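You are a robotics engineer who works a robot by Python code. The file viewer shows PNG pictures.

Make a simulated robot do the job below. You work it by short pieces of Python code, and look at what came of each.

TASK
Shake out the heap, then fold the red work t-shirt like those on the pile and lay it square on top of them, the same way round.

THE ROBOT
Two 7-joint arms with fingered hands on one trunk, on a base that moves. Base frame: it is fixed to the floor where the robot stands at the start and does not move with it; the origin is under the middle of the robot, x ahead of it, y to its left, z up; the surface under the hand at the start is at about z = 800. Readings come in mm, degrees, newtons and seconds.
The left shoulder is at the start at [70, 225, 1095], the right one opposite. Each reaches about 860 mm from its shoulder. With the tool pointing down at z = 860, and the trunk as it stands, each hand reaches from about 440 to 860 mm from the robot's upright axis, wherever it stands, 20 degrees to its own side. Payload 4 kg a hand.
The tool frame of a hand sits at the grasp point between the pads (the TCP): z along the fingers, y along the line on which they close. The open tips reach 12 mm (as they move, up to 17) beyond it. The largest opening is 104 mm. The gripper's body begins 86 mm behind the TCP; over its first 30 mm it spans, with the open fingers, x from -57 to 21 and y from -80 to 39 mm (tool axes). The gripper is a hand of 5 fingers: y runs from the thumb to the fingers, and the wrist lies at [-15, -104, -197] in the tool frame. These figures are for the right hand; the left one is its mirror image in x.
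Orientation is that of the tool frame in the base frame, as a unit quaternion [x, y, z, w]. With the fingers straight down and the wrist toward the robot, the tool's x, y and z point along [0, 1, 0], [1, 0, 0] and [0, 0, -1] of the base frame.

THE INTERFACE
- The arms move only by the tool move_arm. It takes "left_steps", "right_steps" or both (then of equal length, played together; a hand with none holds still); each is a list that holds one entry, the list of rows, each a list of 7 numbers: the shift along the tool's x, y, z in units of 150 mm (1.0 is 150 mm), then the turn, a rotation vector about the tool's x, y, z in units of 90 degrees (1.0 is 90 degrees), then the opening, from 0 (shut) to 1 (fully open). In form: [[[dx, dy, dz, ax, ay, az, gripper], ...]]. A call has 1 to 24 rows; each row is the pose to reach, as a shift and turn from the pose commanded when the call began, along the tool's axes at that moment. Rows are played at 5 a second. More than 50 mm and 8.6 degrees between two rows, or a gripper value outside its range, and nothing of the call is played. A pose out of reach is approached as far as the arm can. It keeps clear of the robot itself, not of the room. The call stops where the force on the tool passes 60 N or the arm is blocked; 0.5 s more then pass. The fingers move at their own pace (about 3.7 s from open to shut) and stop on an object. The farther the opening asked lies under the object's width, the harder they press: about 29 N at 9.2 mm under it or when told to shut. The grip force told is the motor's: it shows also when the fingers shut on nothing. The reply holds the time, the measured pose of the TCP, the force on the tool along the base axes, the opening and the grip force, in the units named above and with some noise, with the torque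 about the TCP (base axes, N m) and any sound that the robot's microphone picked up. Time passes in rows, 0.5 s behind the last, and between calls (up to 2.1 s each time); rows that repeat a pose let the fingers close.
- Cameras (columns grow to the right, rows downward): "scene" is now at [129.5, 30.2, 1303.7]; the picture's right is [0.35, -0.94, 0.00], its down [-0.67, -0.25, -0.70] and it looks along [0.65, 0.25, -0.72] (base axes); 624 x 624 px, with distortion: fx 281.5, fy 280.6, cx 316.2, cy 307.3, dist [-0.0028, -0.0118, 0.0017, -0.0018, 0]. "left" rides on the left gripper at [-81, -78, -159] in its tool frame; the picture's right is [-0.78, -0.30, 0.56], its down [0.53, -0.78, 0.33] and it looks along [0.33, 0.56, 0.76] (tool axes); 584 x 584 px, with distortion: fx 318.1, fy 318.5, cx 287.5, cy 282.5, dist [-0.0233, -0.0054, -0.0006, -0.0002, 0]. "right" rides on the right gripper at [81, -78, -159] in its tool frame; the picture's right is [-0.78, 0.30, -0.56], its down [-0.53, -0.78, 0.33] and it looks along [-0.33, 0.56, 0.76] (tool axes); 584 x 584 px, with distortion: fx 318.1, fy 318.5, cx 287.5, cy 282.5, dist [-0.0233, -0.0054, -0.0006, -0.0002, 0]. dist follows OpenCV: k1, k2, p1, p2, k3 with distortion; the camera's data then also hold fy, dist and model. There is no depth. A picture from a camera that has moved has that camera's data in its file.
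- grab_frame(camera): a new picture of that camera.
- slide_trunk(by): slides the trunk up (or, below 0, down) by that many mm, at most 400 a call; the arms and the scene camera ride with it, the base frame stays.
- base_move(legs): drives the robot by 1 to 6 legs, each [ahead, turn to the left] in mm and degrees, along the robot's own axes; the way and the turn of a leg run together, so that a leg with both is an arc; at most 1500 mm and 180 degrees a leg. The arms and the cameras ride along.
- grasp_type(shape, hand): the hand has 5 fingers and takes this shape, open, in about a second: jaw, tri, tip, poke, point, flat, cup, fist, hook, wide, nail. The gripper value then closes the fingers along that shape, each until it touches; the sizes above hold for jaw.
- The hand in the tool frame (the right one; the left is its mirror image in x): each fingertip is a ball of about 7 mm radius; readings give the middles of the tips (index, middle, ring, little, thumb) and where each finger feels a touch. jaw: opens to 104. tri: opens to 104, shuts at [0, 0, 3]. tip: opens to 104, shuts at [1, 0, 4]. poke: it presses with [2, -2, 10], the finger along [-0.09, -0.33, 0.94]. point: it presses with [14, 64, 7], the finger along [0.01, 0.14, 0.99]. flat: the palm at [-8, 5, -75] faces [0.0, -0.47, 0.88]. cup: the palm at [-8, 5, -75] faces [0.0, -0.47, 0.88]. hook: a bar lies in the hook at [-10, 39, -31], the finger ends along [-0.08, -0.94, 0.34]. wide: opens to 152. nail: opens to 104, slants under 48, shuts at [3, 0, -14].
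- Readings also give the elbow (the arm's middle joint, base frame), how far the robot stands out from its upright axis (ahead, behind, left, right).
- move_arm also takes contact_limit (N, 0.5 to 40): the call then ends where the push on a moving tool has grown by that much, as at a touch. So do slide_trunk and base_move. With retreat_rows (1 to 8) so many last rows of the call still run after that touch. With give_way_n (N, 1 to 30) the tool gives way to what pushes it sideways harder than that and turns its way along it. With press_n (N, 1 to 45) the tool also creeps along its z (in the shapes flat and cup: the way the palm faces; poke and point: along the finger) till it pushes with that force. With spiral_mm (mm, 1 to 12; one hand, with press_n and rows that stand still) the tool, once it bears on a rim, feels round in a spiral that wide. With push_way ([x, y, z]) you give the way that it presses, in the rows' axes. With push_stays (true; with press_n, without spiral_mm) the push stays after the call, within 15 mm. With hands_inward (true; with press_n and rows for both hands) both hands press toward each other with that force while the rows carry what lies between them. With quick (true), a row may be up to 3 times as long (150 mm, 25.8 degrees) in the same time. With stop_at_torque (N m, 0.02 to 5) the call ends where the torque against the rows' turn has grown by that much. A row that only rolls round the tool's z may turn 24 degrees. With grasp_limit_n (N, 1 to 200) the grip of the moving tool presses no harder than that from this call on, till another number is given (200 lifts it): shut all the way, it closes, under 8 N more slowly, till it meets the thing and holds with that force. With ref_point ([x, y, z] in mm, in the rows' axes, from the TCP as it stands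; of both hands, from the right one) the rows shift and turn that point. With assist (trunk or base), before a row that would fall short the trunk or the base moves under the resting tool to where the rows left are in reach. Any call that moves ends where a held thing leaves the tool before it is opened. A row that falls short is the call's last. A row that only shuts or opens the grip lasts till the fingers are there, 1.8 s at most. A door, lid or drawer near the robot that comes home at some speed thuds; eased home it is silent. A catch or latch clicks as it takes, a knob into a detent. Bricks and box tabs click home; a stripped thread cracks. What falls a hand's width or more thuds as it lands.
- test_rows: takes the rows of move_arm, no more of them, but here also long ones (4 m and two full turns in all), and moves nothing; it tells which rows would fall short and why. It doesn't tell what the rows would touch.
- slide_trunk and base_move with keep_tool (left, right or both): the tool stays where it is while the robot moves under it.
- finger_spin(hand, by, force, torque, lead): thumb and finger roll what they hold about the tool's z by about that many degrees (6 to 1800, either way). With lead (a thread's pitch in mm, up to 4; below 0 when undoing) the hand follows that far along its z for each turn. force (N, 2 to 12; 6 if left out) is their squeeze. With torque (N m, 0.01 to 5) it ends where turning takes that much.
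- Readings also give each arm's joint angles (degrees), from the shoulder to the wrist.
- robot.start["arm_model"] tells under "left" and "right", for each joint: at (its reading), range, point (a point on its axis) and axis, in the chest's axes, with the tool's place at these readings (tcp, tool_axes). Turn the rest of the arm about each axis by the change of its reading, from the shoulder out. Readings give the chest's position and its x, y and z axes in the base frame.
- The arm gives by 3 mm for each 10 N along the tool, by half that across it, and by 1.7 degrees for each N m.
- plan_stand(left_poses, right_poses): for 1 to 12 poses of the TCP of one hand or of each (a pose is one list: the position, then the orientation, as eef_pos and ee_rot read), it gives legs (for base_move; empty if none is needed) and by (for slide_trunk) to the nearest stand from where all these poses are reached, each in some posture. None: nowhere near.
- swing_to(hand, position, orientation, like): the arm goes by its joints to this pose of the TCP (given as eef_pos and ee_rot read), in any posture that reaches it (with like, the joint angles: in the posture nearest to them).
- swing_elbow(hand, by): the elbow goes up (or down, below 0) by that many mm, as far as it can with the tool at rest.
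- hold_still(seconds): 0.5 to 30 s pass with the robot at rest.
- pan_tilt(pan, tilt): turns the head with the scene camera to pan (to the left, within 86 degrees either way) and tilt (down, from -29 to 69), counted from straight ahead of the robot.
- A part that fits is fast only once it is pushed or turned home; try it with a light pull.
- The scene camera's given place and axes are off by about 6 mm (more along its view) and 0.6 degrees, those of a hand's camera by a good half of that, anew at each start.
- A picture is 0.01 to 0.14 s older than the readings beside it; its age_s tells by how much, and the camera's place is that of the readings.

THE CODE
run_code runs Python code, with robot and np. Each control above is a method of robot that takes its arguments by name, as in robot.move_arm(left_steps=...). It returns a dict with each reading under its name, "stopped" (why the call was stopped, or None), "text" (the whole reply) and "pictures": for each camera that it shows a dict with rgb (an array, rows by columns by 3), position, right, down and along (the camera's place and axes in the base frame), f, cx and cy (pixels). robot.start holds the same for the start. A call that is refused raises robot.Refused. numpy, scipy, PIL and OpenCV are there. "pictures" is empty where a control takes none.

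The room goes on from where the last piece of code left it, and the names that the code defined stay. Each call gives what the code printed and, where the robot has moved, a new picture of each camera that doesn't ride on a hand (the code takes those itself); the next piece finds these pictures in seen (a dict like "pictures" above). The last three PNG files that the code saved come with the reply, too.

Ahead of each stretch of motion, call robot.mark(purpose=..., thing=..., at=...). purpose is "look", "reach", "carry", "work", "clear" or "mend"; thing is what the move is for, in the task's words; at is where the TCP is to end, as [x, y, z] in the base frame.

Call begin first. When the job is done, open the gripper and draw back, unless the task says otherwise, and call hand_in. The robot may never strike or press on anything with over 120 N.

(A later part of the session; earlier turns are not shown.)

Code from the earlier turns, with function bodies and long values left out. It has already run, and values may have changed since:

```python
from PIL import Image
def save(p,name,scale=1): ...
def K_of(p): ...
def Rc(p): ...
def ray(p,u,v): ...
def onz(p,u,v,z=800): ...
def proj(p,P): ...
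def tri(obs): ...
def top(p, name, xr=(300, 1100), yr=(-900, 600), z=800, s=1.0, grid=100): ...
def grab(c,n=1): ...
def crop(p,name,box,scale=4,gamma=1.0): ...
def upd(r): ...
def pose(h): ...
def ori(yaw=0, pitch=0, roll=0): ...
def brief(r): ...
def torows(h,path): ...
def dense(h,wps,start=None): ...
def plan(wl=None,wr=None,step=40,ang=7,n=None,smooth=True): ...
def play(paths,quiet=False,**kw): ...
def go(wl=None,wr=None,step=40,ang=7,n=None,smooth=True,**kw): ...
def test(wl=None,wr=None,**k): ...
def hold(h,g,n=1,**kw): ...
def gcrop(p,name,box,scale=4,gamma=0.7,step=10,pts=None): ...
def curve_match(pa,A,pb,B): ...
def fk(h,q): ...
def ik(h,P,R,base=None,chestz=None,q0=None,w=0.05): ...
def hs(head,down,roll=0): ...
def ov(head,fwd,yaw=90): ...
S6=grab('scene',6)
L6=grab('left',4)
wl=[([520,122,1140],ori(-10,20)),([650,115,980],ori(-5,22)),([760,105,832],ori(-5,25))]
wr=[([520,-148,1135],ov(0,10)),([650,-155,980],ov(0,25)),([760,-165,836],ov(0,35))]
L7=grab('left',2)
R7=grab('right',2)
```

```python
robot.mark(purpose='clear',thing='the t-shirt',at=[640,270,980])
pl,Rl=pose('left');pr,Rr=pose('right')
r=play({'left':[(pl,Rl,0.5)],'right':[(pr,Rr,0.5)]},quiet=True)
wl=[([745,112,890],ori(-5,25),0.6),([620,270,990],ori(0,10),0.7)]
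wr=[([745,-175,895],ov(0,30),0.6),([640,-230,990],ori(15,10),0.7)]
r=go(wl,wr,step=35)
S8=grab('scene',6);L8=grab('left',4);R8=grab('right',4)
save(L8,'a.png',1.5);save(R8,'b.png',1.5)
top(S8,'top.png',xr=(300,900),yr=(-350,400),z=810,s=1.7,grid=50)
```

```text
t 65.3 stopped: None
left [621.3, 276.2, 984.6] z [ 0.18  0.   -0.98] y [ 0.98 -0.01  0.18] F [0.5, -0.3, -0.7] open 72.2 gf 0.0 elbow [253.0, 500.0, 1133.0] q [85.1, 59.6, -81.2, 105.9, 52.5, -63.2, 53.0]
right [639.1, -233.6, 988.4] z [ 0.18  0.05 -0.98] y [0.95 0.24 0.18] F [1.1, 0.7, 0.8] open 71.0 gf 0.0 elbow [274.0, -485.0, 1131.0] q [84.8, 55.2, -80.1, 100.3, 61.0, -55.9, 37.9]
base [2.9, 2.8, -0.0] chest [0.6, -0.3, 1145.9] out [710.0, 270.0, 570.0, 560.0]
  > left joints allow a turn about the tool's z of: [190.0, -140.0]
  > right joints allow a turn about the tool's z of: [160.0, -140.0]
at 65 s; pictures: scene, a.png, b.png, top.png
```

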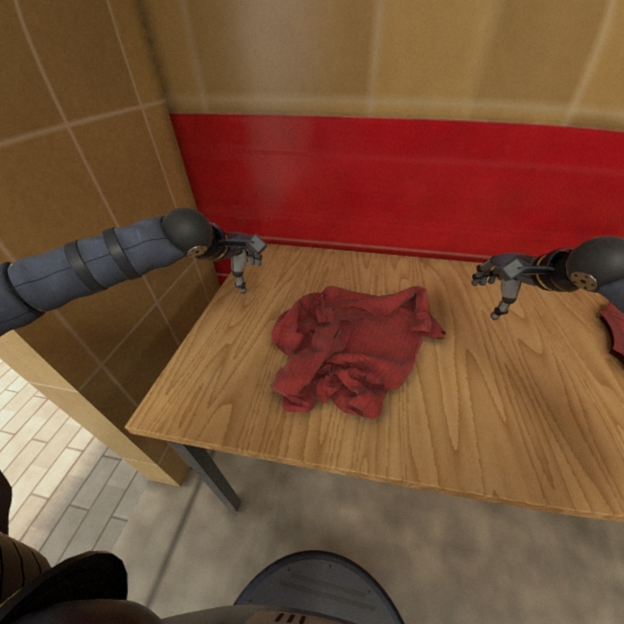

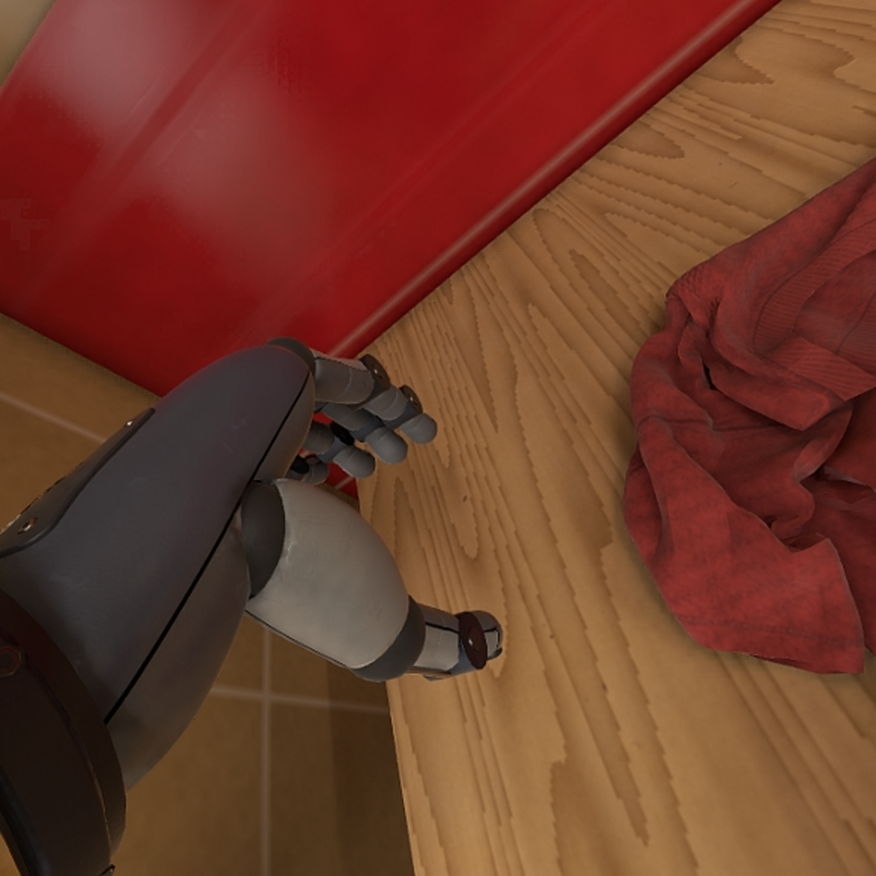

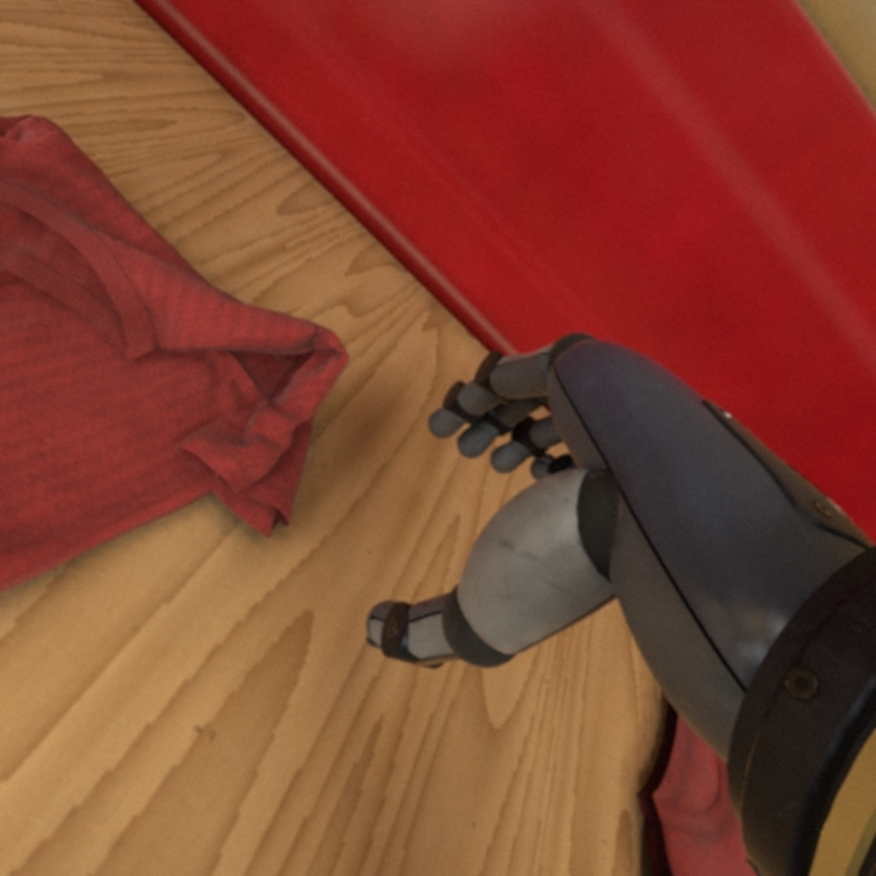

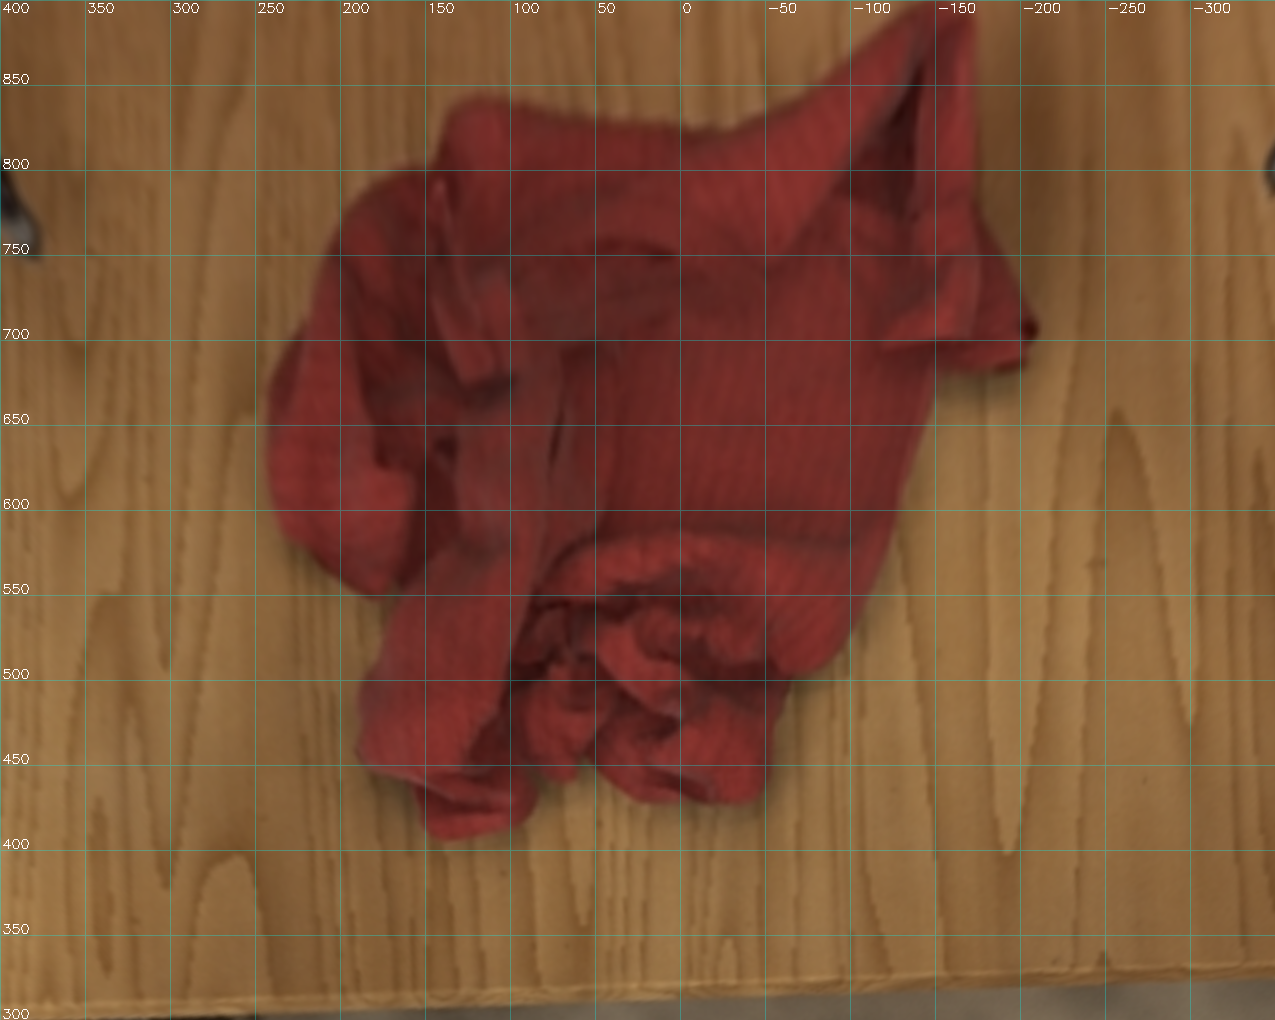

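```python
L8=grab('left',12);R8=grab('right',12);S8=grab('scene',10)
def enh(p,lo=1,hi=99.5,box=None):
    a=p['rgb'].astype(float);g=a[...,0]*0.6+a[...,1]*0.25+a[...,2]*0.15
    red=(a[...,0]>1.7*a[...,1])
    if box: 
        m=np.zeros_like(red);m[box[1]:box[3],box[0]:box[2]]=1;red=red&m
    l,h=np.percentile(g[red],[lo,hi])
    g=np.clip((g-l)/(h-l),0,1)
    q=dict(p);q['rgb']=np.repeat((g*235+10).astype(np.uint8)[...,None],3,2);return q
b=(400,150,584,460);gcrop(enh(L8,box=b),'a.png',b,4.2,gamma=0.8)
b=(40,140,250,370);gcrop(enh(R8,box=b),'b.png',b,5,gamma=0.9)
b=(260,270,460,380);gcrop(enh(S8,box=b),'c.png',b,6.5,gamma=0.9)
```

```text
at 65 s; pictures: a.png, b.png, c.png
```

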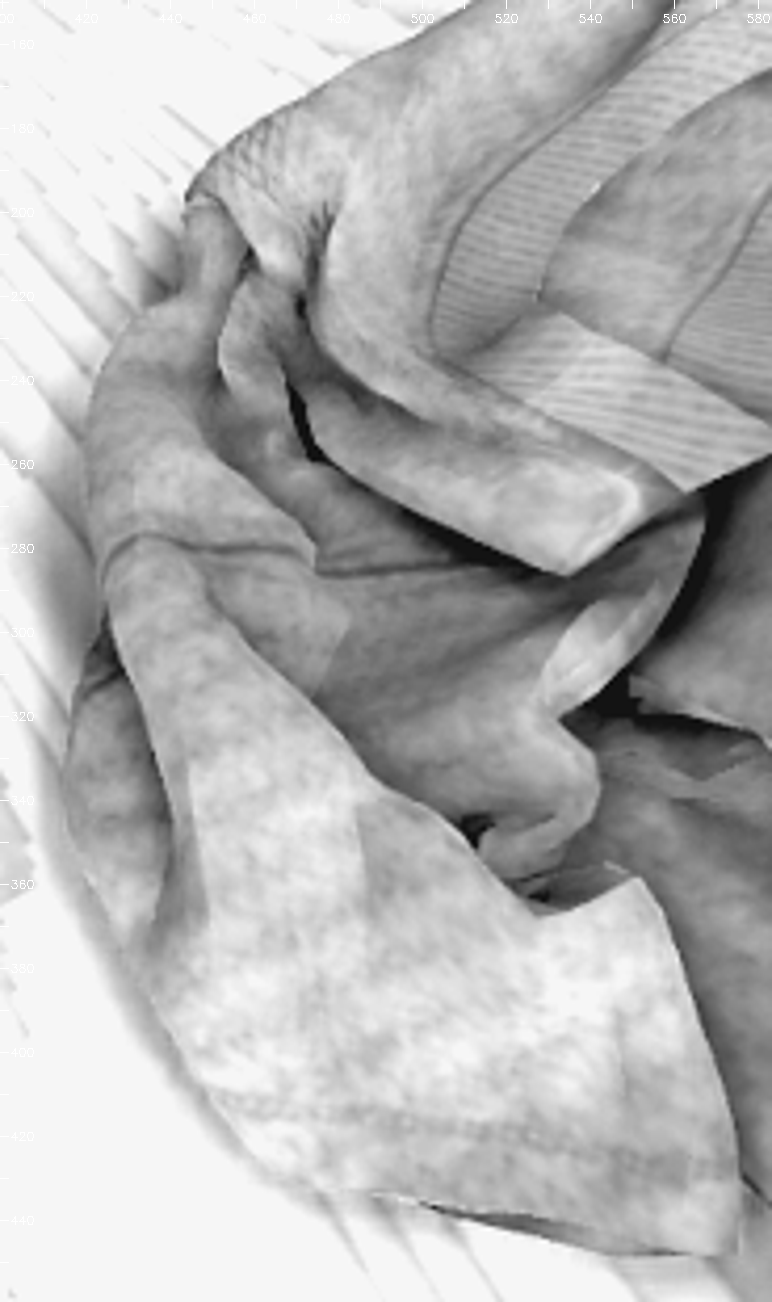

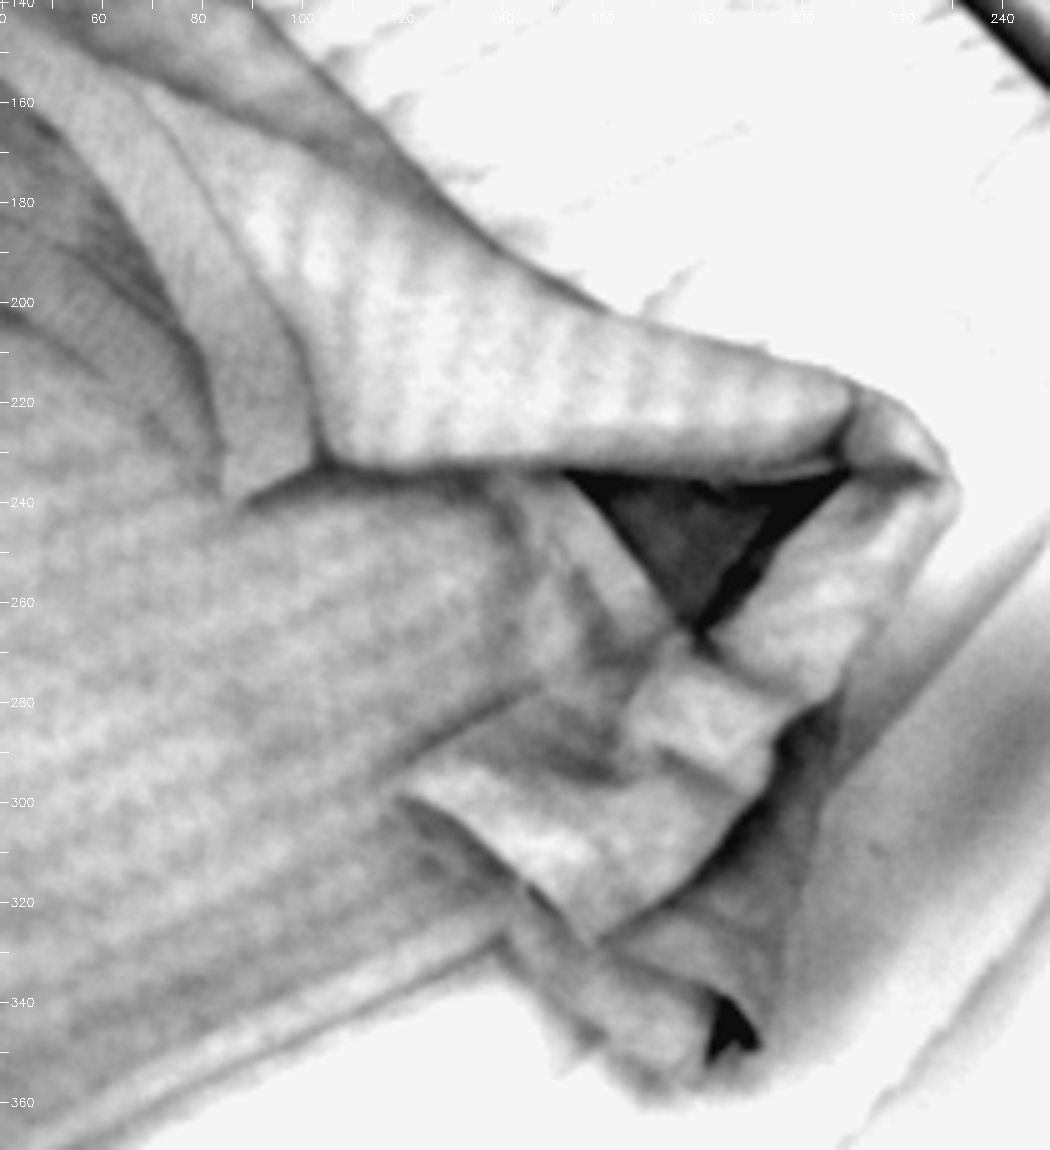

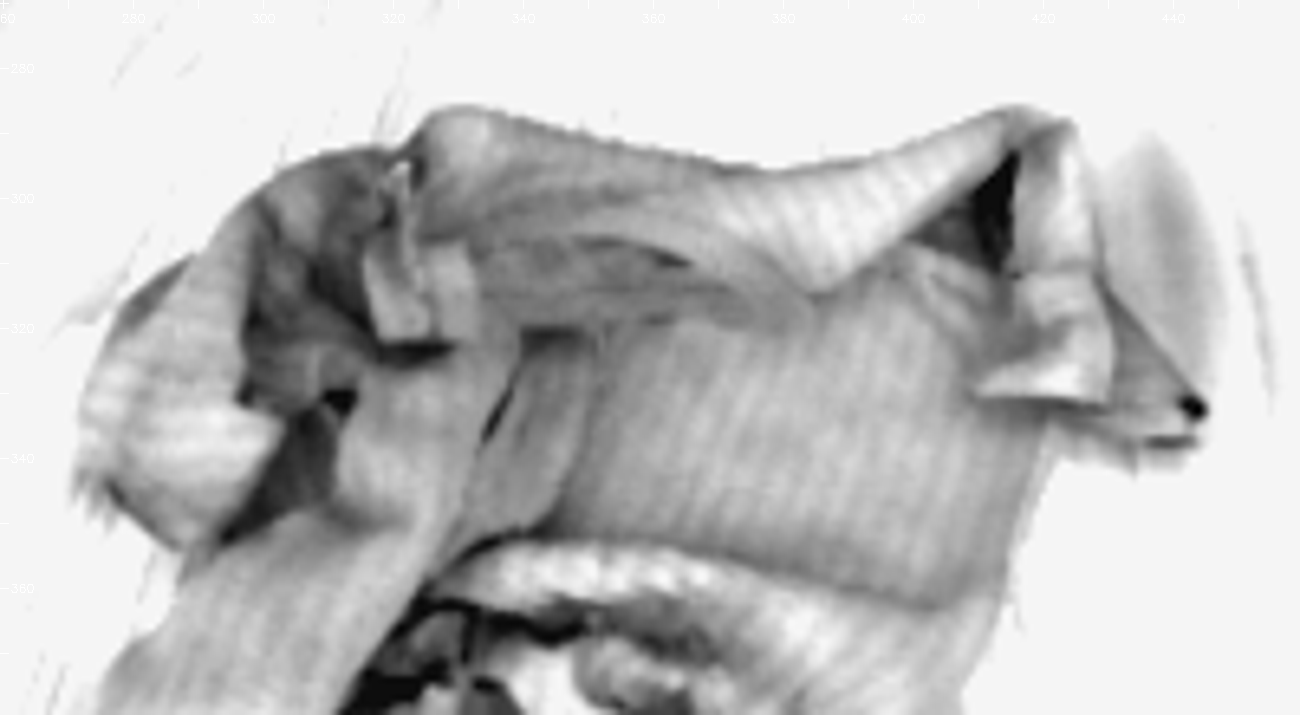

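```python
b=(260,370,480,584);gcrop(enh(L6,box=b),'a.png',b,5,gamma=0.9)
b=(100,400,400,584);gcrop(enh(L7,box=b),'b.png',b,4,gamma=0.9)
print('R tip',tri([(R8,207,231),(S8,415,292)]))
print('R peak',tri([(R8,228,236),(S8,423,290)]))
print('R neck',tri([(R8,103,232),(S8,385,314.5)]))
print('L flap corner',tri([(L8,535,286),(S8,319,322)]))
print('L neck',tri([(L8,583,252),(S8,332,322)]))
print('L cuff',tri([(L8,552,358),(S8,303,334)]))
print('L cuff2',tri([(L8,575,447),(S8,288,354)]))
curve_match(L8,[(474,280),(482,297),(452,252),(435,277),(460,310),(490,338)],S8,[(298,300),(298,310),(297,320),(297,331)])
ds=[proj(S8,L8['position']+t*ray(L8,474,281))[0].round(1) for t in (300,320,340,360)]
print(ds,[ (L8['position']+t*ray(L8,474,281)).round() for t in (300,320,340,360)])
```

```text
R tip (array([ 802.42694919, -127.36292481,  855.00010317]), [array([ 0.8, -2.1]), array([0.3, 0.9])])
R peak (array([ 817.15308984, -149.33080903,  856.9939762 ]), [array([ 0.2, -0.6]), array([0.1, 0.3])])
R neck (array([729.87836425, -52.27719663, 817.40467477]), [array([ 0.8, -3.6]), array([0.6, 1.3])])
L flap corner (array([652.75133434, 122.72089641, 830.42544186]), [array([ 0.5, -2.1]), array([-0.5,  0.4])])
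L neck (array([650.86998563,  85.97602403, 842.22823706]), [array([-0.1,  1. ]), array([ 0.2, -0.2])])
L cuff (array([593.80928968, 150.94391179, 840.74663423]), [array([ 0.7, -1.6]), array([-0.4,  0.2])])
L cuff2 (array([541.24236288, 174.15697402, 821.30780284]), [array([-0.2,  0.4]), array([ 0.1, -0. ])])
(474, 280) -> [298. 300.] [634. 169. 917.] err 2.2
(482, 297) -> [298. 306.] [629. 169. 901.] err 0.1
(452, 252) -> [298. 300.] [665. 172. 900.] err 19.4
(435, 277) -> [298. 301.] [683. 185. 870.] err 0.0
(460, 310) -> [297. 316.] [663. 183. 834.] err 0.1
(490, 338) -> [297. 327.] [633. 176. 824.] err 0.0
[array([304.5, 307.8]), array([306.3, 310.3]), array([308.1, 312.6]), array([309.8, 314.8])] [array([663., 162., 866.]), array([673., 160., 849.]), array([683., 158., 832.]), array([693., 156., 814.])]
at 65 s; pictures: a.png, b.png
```

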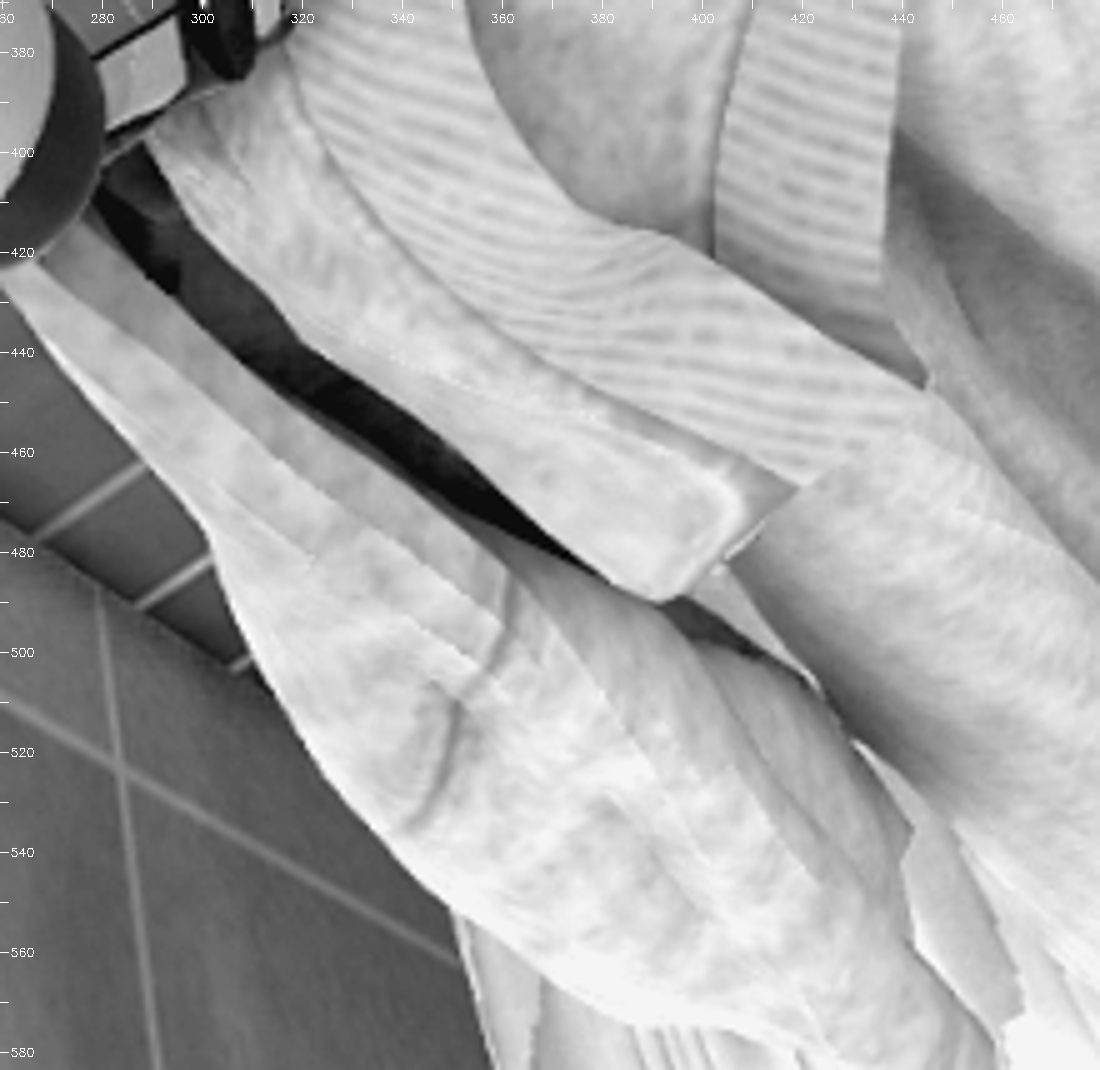

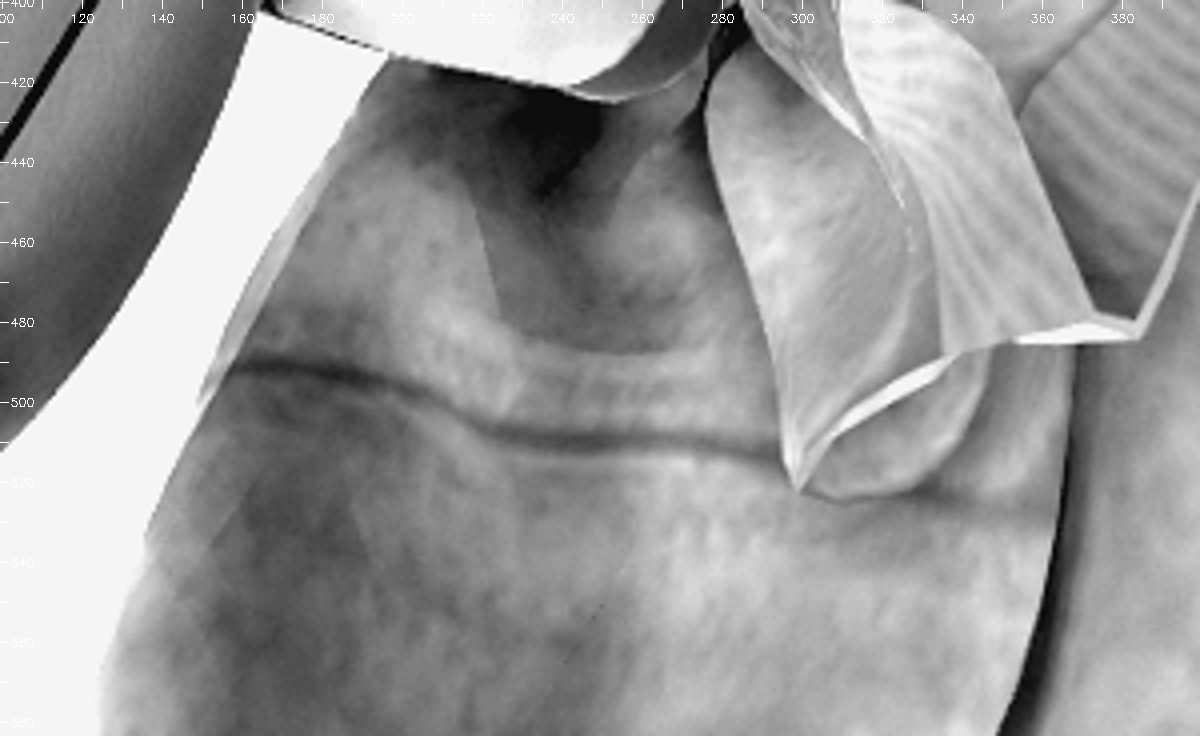

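```python
wl=[([580,165,895],ori(55,0),0.4)];wr=[([792,-130,915],ori(30,22),0.5)]
print(ik('left',[583,165,828],ori(55,0)),ik('right',[800,-125,843],ori(30,22)))
test(wl,wr)
robot.mark(purpose='reach',thing="the t-shirt's right shoulder and left sleeve",at=[800,-125,843])
r=go(wl,wr,step=30)
L9=grab('left',6);R9=grab('right',6)
gcrop(L9,'a.png',(150,150,584,584),2.3,gamma=0.6,step=20);gcrop(R9,'b.png',(50,150,450,500),2.5,gamma=0.6,step=20)
```

```text
{'q': array([  72.,   27.,  -86.,   92.,   41., -104.,  117.]), 'ep': np.float64(0.0), 'er': np.float64(0.0), 'elbow': array([ 361.,  359., 1051.]), 'wrist': array([ 511.,   88., 1025.])} {'q': array([ 67.,  20., -69.,  44.,  83., -26., -20.]), 'ep': np.float64(0.2), 'er': np.float64(0.0), 'elbow': array([ 367., -319., 1030.]), 'wrist': array([ 659., -223.,  987.])}
9 rows; every row is in reach
left fingertips at the last pose, as now bent (base frame): [[610.0, 197.0, 891.0], [596.0, 207.0, 891.0], [582.0, 217.0, 895.0], [571.0, 227.0, 908.0], [555.0, 129.0, 892.0]]
right fingertips at the last pose, as now bent (base frame): [[825.0, -104.0, 928.0], [833.0, -119.0, 928.0], [841.0, -134.0, 932.0], [843.0, -149.0, 942.0], [758.0, -150.0, 896.0]]
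t 68.2 stopped: None
left [580.1, 165.6, 894.7] z [-0.  0. -1.] y [0.57 0.82 0.  ] F [1.2, 0.6, -0.6] open 42.6 gf 0.1 elbow [366.0, 364.0, 1094.0] q [79.8, 28.2, -85.7, 94.8, 48.3, -108.7, 115.8]
right [792.3, -130.5, 915.3] z [ 0.33  0.19 -0.93] y [0.8  0.46 0.38] F [-0.4, 0.7, 1.2] open 51.6 gf 0.0 elbow [367.0, -353.0, 1079.0] q [76.5, 26.2, -78.8, 54.3, 82.1, -28.1, -5.7]
base [2.9, 2.8, -0.0] chest [0.1, -0.0, 1145.6] out [850.0, 270.0, 430.0, 420.0]
  > left joints allow a turn about the tool's z of: [260.0, -70.0]
  > right joints allow a turn about the tool's z of: [0.0, 0.0]
at 68 s; pictures: scene, a.png, b.png
```

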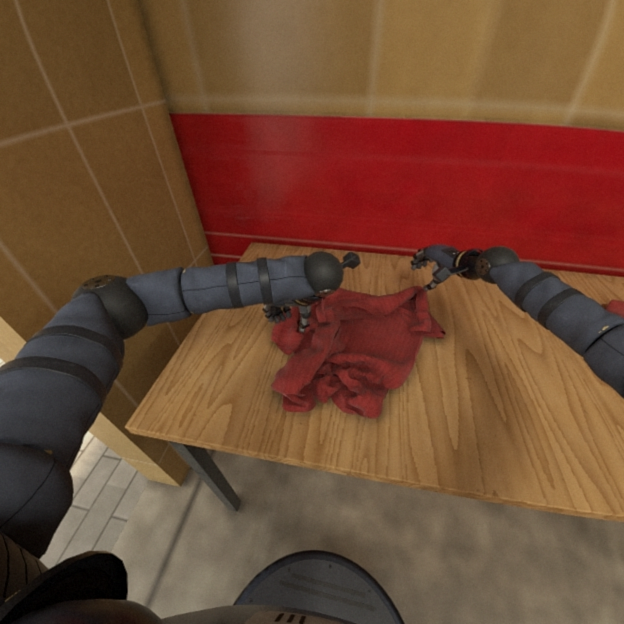

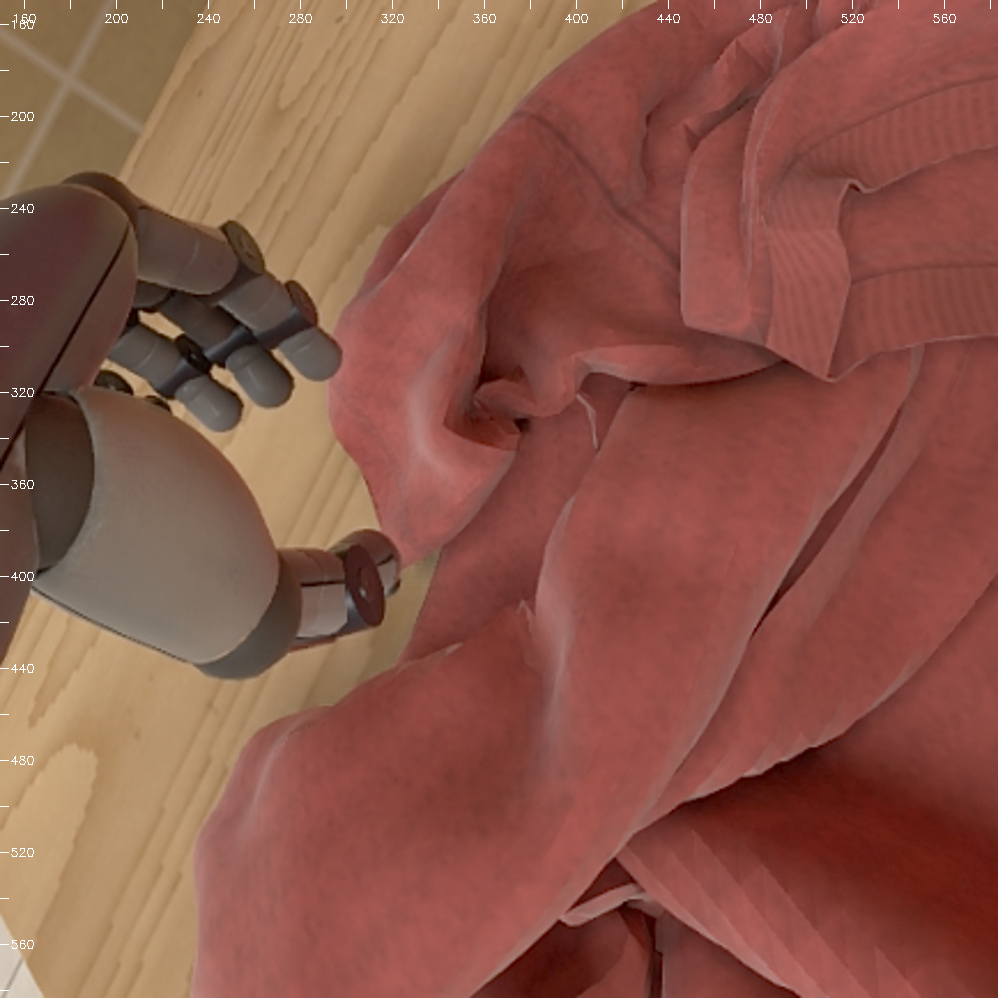

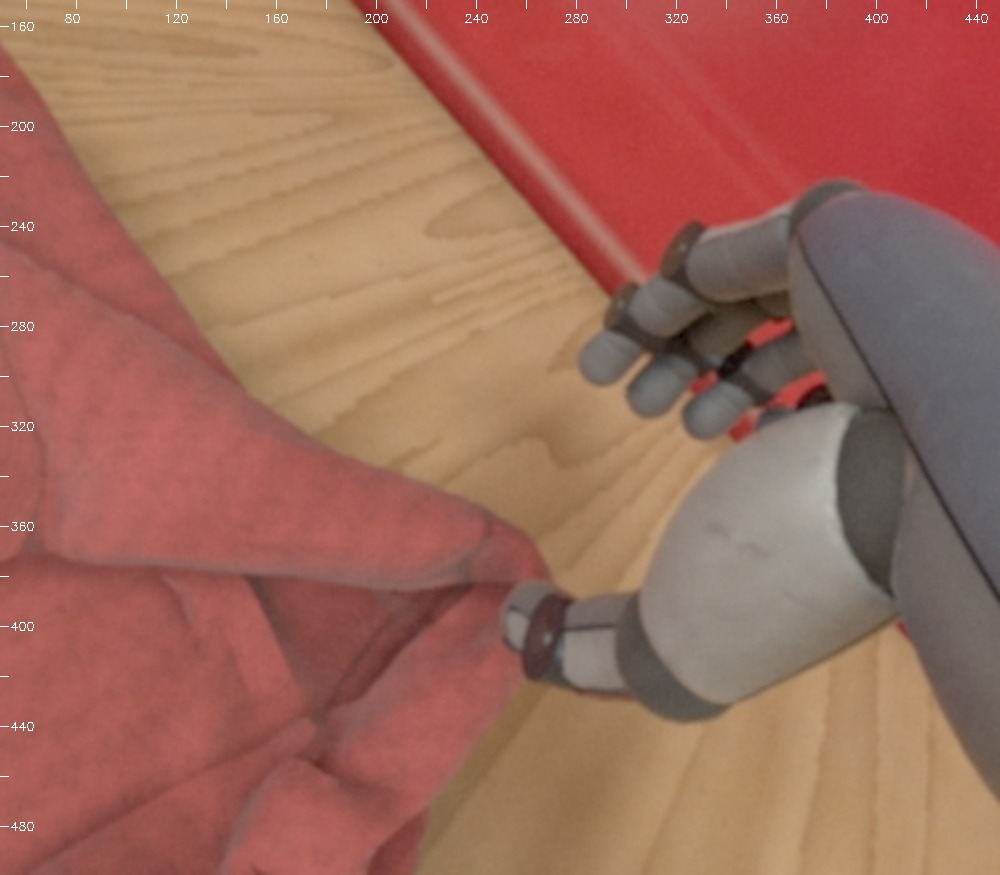

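```python
print('R tip',tri([(R8,207,231),(S8,415,292),(R9,238,382)]))
print('R hole a',tri([(R8,152,234),(R9,149,380)]))
print('R hole b',tri([(R8,179,266),(R9,177,436)]))
print('R top',tri([(R8,210,216),(R9,244,353)]))
print('L kink',tri([(L8,552,358),(L9,375,342),(S8,303,334)]))
print('L cuff',tri([(L8,575,447),(L9,324,396),(S8,288,354)]))
print('L flap',tri([(L8,535,286),(L9,447,291)]))
print('L top2',tri([(L8,533,319),(L9,400,308)]))
Rl=ori(55,0);Rr=ori(10,15)
Tl=np.array([578,165,822]);Tr=np.array([799,-119,842])
def tips(h,T,R,g):
    s=-1 if h=='left' else 1;w=7+52*g
    return np.array([T+R.apply(v) for v in [[6*s,w,3],[-11*s,w,4],[-28*s,w,0],[0,-w-1,2],[0,0,0]]])
gcrop(L9,'a.png',(250,220,500,470),3.5,gamma=0.6,step=20,pts=tips('left',Tl,Rl,0.4))
gcrop(R9,'b.png',(100,280,330,480),4,gamma=0.6,step=20,pts=tips('right',Tr,Rr,0.4))
```

```text
R tip (array([ 799.65280118, -128.55986388,  856.57791046]), [array([ 0.8, -1.2]), array([0.9, 1.2]), array([-0.8, -3.9])])
R hole a (array([762.71996117, -89.60994319, 827.12268373]), [array([1.8, 0.3]), array([-2.8, -0.7])])
R hole b (array([ 766.62651078, -132.73708794,  810.17283925]), [array([-0.4,  0. ]), array([0.6, 0. ])])
R top (array([ 817.6377587 , -117.49722214,  859.13297971]), [array([ 0.2, -0.1]), array([-0.4,  0.2])])
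L kink (array([601.06340782, 149.52688881, 828.57378576]), [array([-3.7, -5.7]), array([-6. ,  0.3]), array([1. , 1.5])])
L cuff (array([544.62822866, 173.20297791, 812.63947218]), [array([-2.5, -3.7]), array([-4.6, -1.2]), array([1.1, 1.2])])
L flap (array([658.68360561, 120.65474257, 815.50761631]), [array([-0.5, -0.3]), array([0. , 0.6])])
L top2 (array([632.13950392, 141.65757076, 823.67380686]), [array([-2.1, -1.2]), array([0.1, 2.3])])
at 68 s; pictures: a.png, b.png
```

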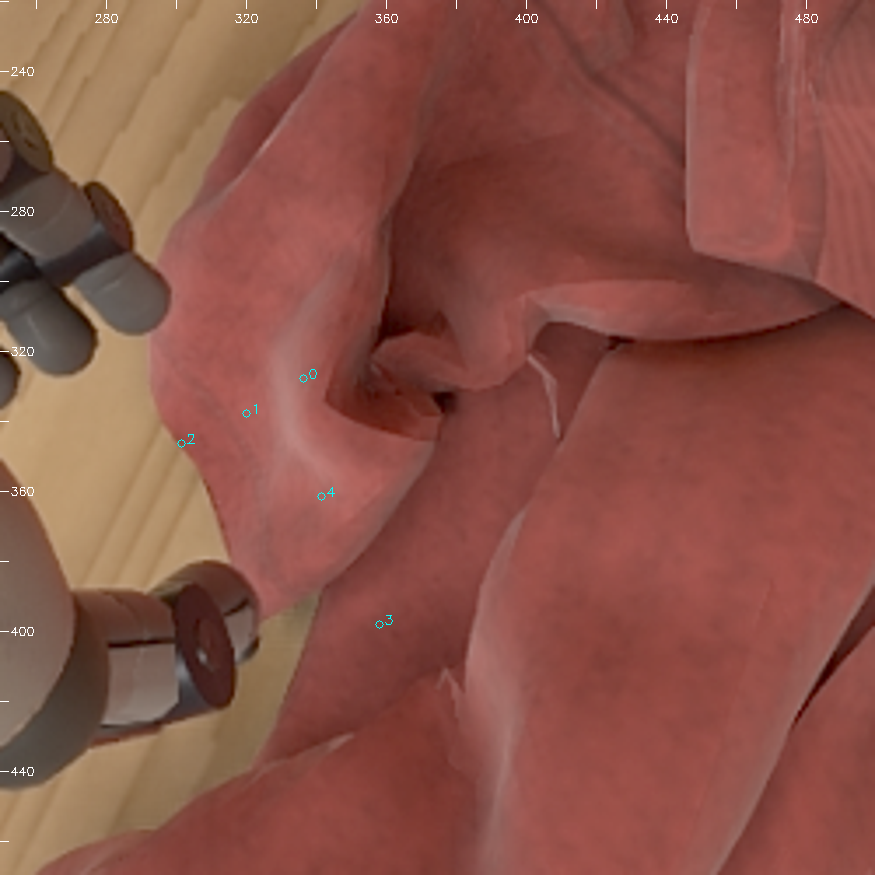

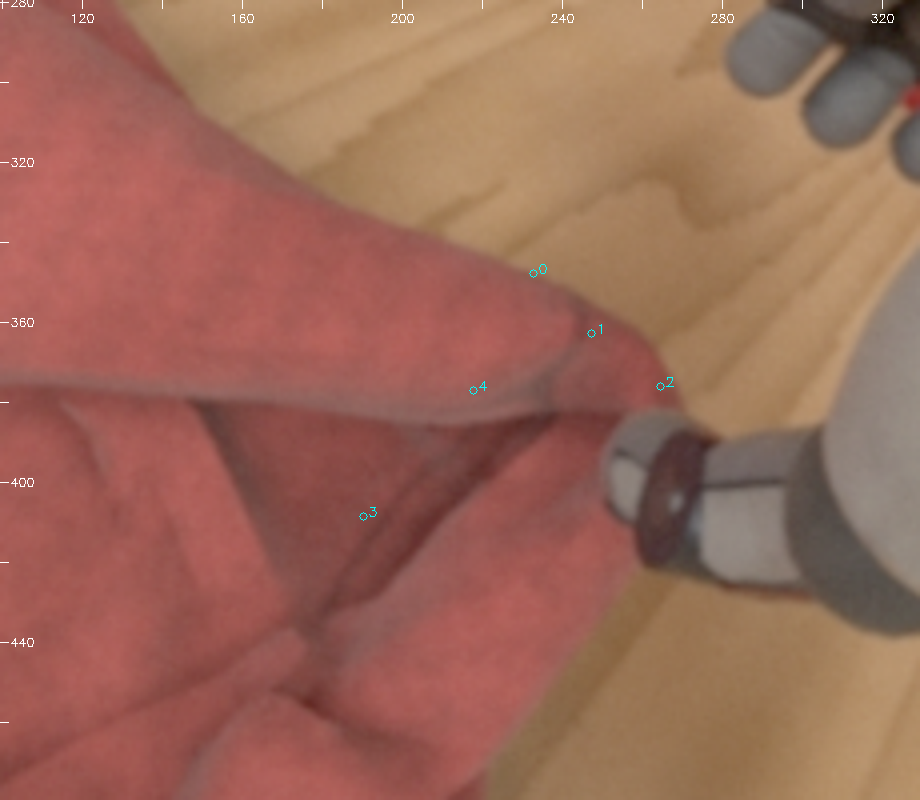

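```python
Tl=np.array([571,176,819]);Tr=np.array([803,-120,843])
r=go([(Tl+[0,0,35],Rl,0.45),(Tl,Rl,0.45)],[(Tr+[-5,0,35],Rr,0.45),(Tr,Rr,0.45)],step=20,quiet=True)
L10=grab('left',1);R10=grab('right',1)
r=play({'left':[(Tl,Rl,0.0)]*2,'right':[(Tr,Rr,0.0)]*2})
L11=grab('left',3);R11=grab('right',3)
def pair(ps,name,box=(120,200,470,520),s=2,gamma=0.6):
    ims=[np.array(Image.fromarray((255*(p['rgb']/255.)**gamma).astype(np.uint8)).crop(box).resize((int((box[2]-box[0])*s),int((box[3]-box[1])*s)),Image.BICUBIC)) for p in ps]
    Image.fromarray(np.hstack(ims)).save(name)
pair([L10,R10],'a.png');pair([L11,R11],'b.png')
```

```text
t 71.4 stopped: None
left [571.2, 176.3, 818.9] z [-0.  0. -1.] y [0.58 0.82 0.  ] F [0.0, 0.4, 0.3] open 7.0 gf 0.0 elbow [355.0, 370.0, 1063.0] q [73.7, 29.5, -90.7, 94.1, 43.2, -101.5, 119.2]
right [802.1, -119.2, 843.0] z [ 0.26  0.04 -0.97] y [0.95 0.17 0.26] F [0.8, 1.0, 0.5] open 3.5 gf 0.0 elbow [382.0, -298.0, 1066.0] q [75.4, 16.1, -86.9, 46.1, 50.1, -33.1, 39.0]
base [2.9, 2.8, -0.0] chest [0.2, -0.0, 1146.0] out [840.0, 270.0, 440.0, 360.0]
  > left joints allow a turn about the tool's z of: [260.0, -70.0]
  > right joints allow a turn about the tool's z of: [60.0, -10.0]
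at 72 s; pictures: scene, a.png, b.png
```

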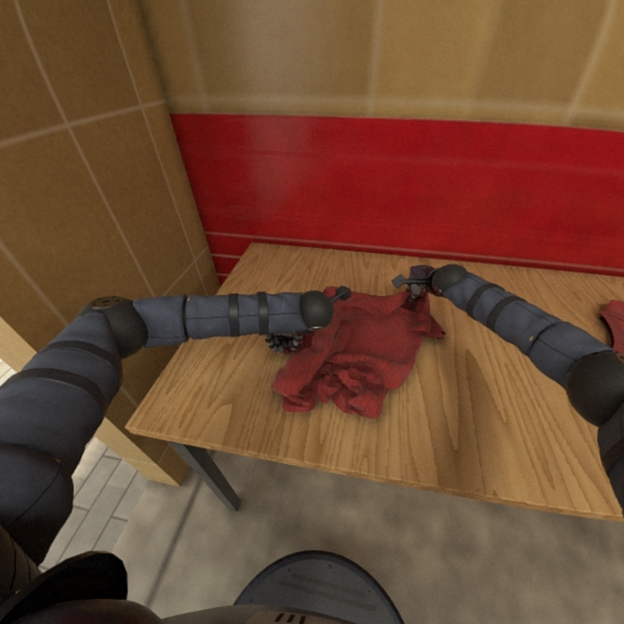

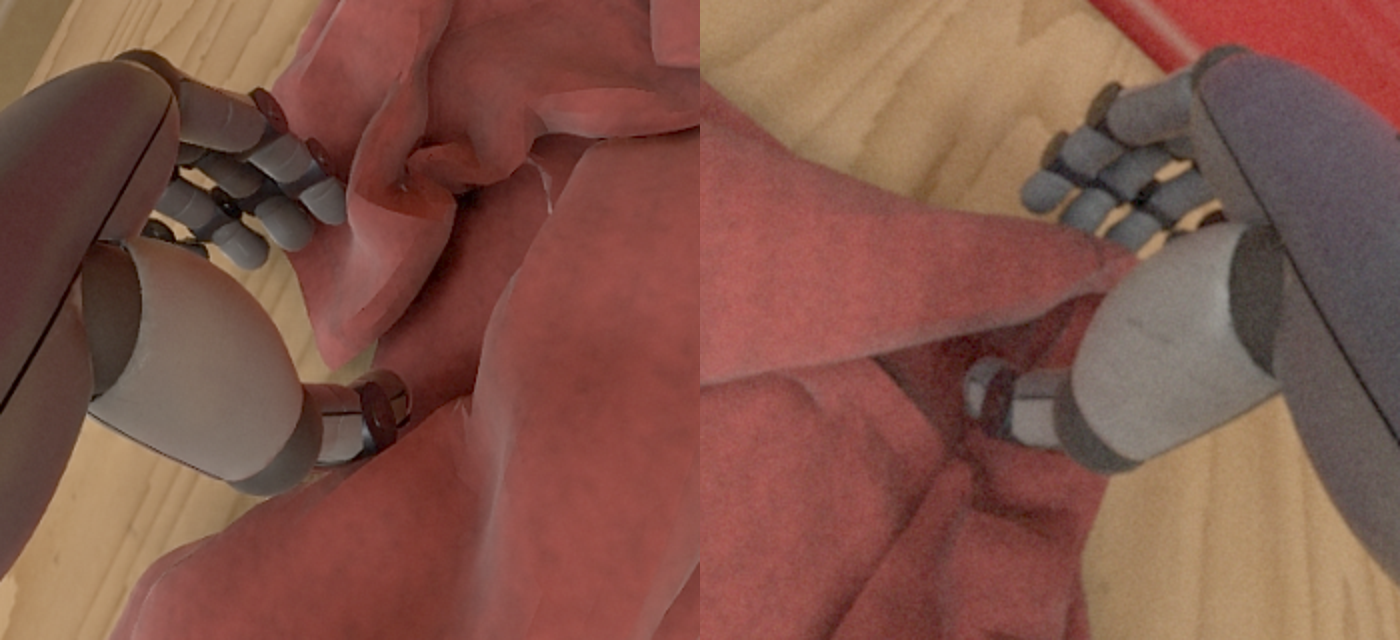

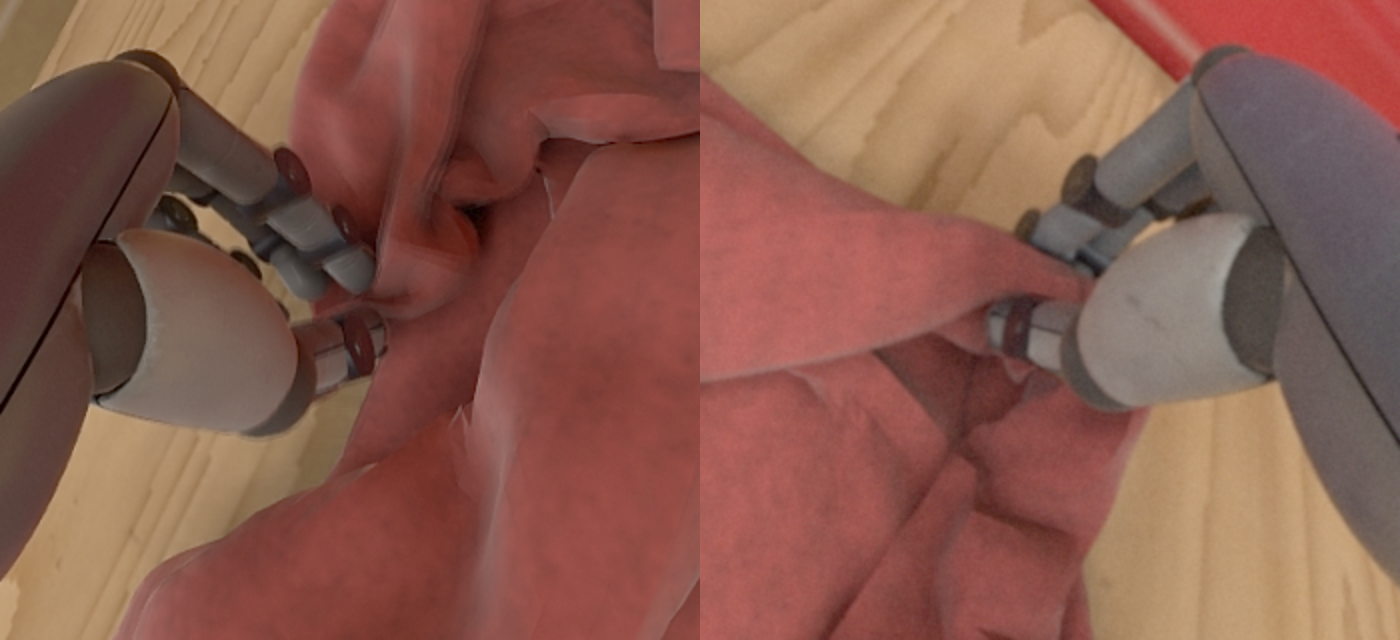

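```python
r=hold('both',0.0,1);print(r['left_opening'],r['right_opening'],r['left_grasp_force'],r['right_grasp_force'])
robot.mark(purpose='work',thing="draw out the t-shirt's left sleeve",at=[640,320,960])
wl=[([578,190,890],ori(45,5)),([640,320,960],ori(0,15))]
wr=[([785,-130,890],ori(8,17)),([700,-200,1000],ori(0,20))]
r=go(wl,wr,step=30)
L12=grab('left',2);save(L12,'a.png',1.3)
```

```text
0.0 0.0 28.8 28.8
t 75.4 stopped: None
left [640.6, 320.2, 959.7] z [ 0.26  0.   -0.97] y [0.97 0.   0.26] F [1.5, -0.4, -0.9] open 0.0 gf 29.0 elbow [233.0, 513.0, 1138.0] q [87.7, 63.9, -90.8, 102.5, 48.0, -50.0, 54.9]
right [701.1, -200.3, 999.9] z [ 0.34  0.   -0.94] y [0.94 0.   0.34] F [0.0, 1.0, 0.5] open 0.0 gf 28.5 elbow [321.0, -440.0, 1130.0] q [86.0, 43.9, -83.4, 94.2, 39.7, -60.1, 61.8]
base [2.9, 2.8, -0.0] chest [0.8, -0.1, 1144.8] out [730.0, 270.0, 580.0, 510.0]
  > left joints allow a turn about the tool's z of: [180.0, -150.0]
  > right joints allow a turn about the tool's z of: [140.0, -120.0]
at 76 s; pictures: scene, a.png
```

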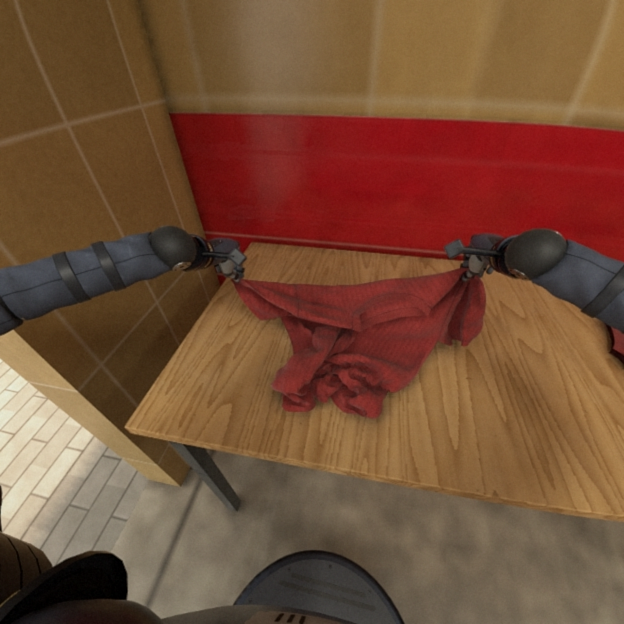

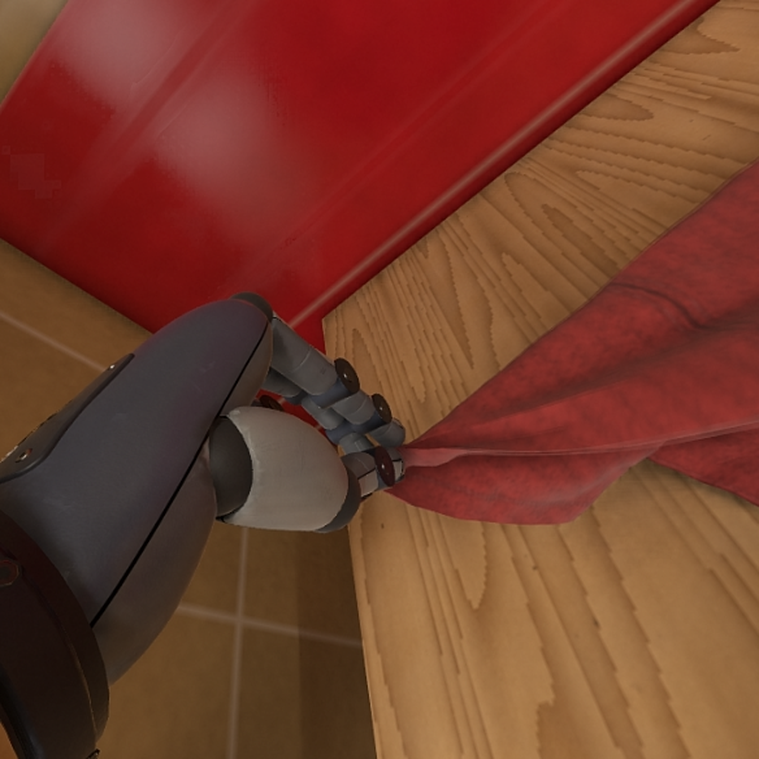

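```python
robot.mark(purpose='work',thing="draw out the t-shirt's left sleeve",at=[725,345,828])
wl=[([690,340,890],ori(0,15)),([725,345,828],ori(0,15))]
wr=[([750,-195,920],ori(0,20)),([785,-195,850],ori(0,20))]
r=go(wl,wr,step=30,quiet=True)
pl,Rl=pose('left')
r=play({'left':[(pl,Rl,0.4)]},quiet=True)
robot.mark(purpose='reach',thing="the t-shirt's left shoulder",at=[700,190,830])
r=go([([720,335,880],ori(0,12),0.42),([670,200,920],ori(0,5),0.42)],step=35)
L13=grab('left',8);S13=grab('scene',6)
b=(200,100,584,500);gcrop(L13,'a.png',b,2.6,gamma=0.6,step=20)
b=(200,260,460,420);gcrop(S13,'b.png',b,5,gamma=0.6,step=10)
```

```text
t 80.6 stopped: None
left [669.6, 200.3, 920.0] z [ 0.08 -0.   -1.  ] y [ 1.   -0.    0.08] F [1.6, -1.1, -0.7] open 42.6 gf 0.1 elbow [328.0, 432.0, 1142.0] q [89.8, 42.2, -96.1, 90.2, 54.4, -58.2, 60.0]
right [784.2, -194.9, 850.7] z [ 0.34  0.   -0.94] y [0.94 0.   0.34] F [0.2, 0.2, 1.3] open 0.0 gf 28.8 elbow [357.0, -366.0, 1062.0] q [73.8, 28.8, -87.0, 62.7, 30.3, -38.7, 62.7]
base [2.9, 2.8, -0.0] chest [0.3, 0.3, 1144.8] out [820.0, 270.0, 500.0, 440.0]
  > left joints allow a turn about the tool's z of: [110.0, -120.0]
at 82 s; pictures: scene, a.png, b.png
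```

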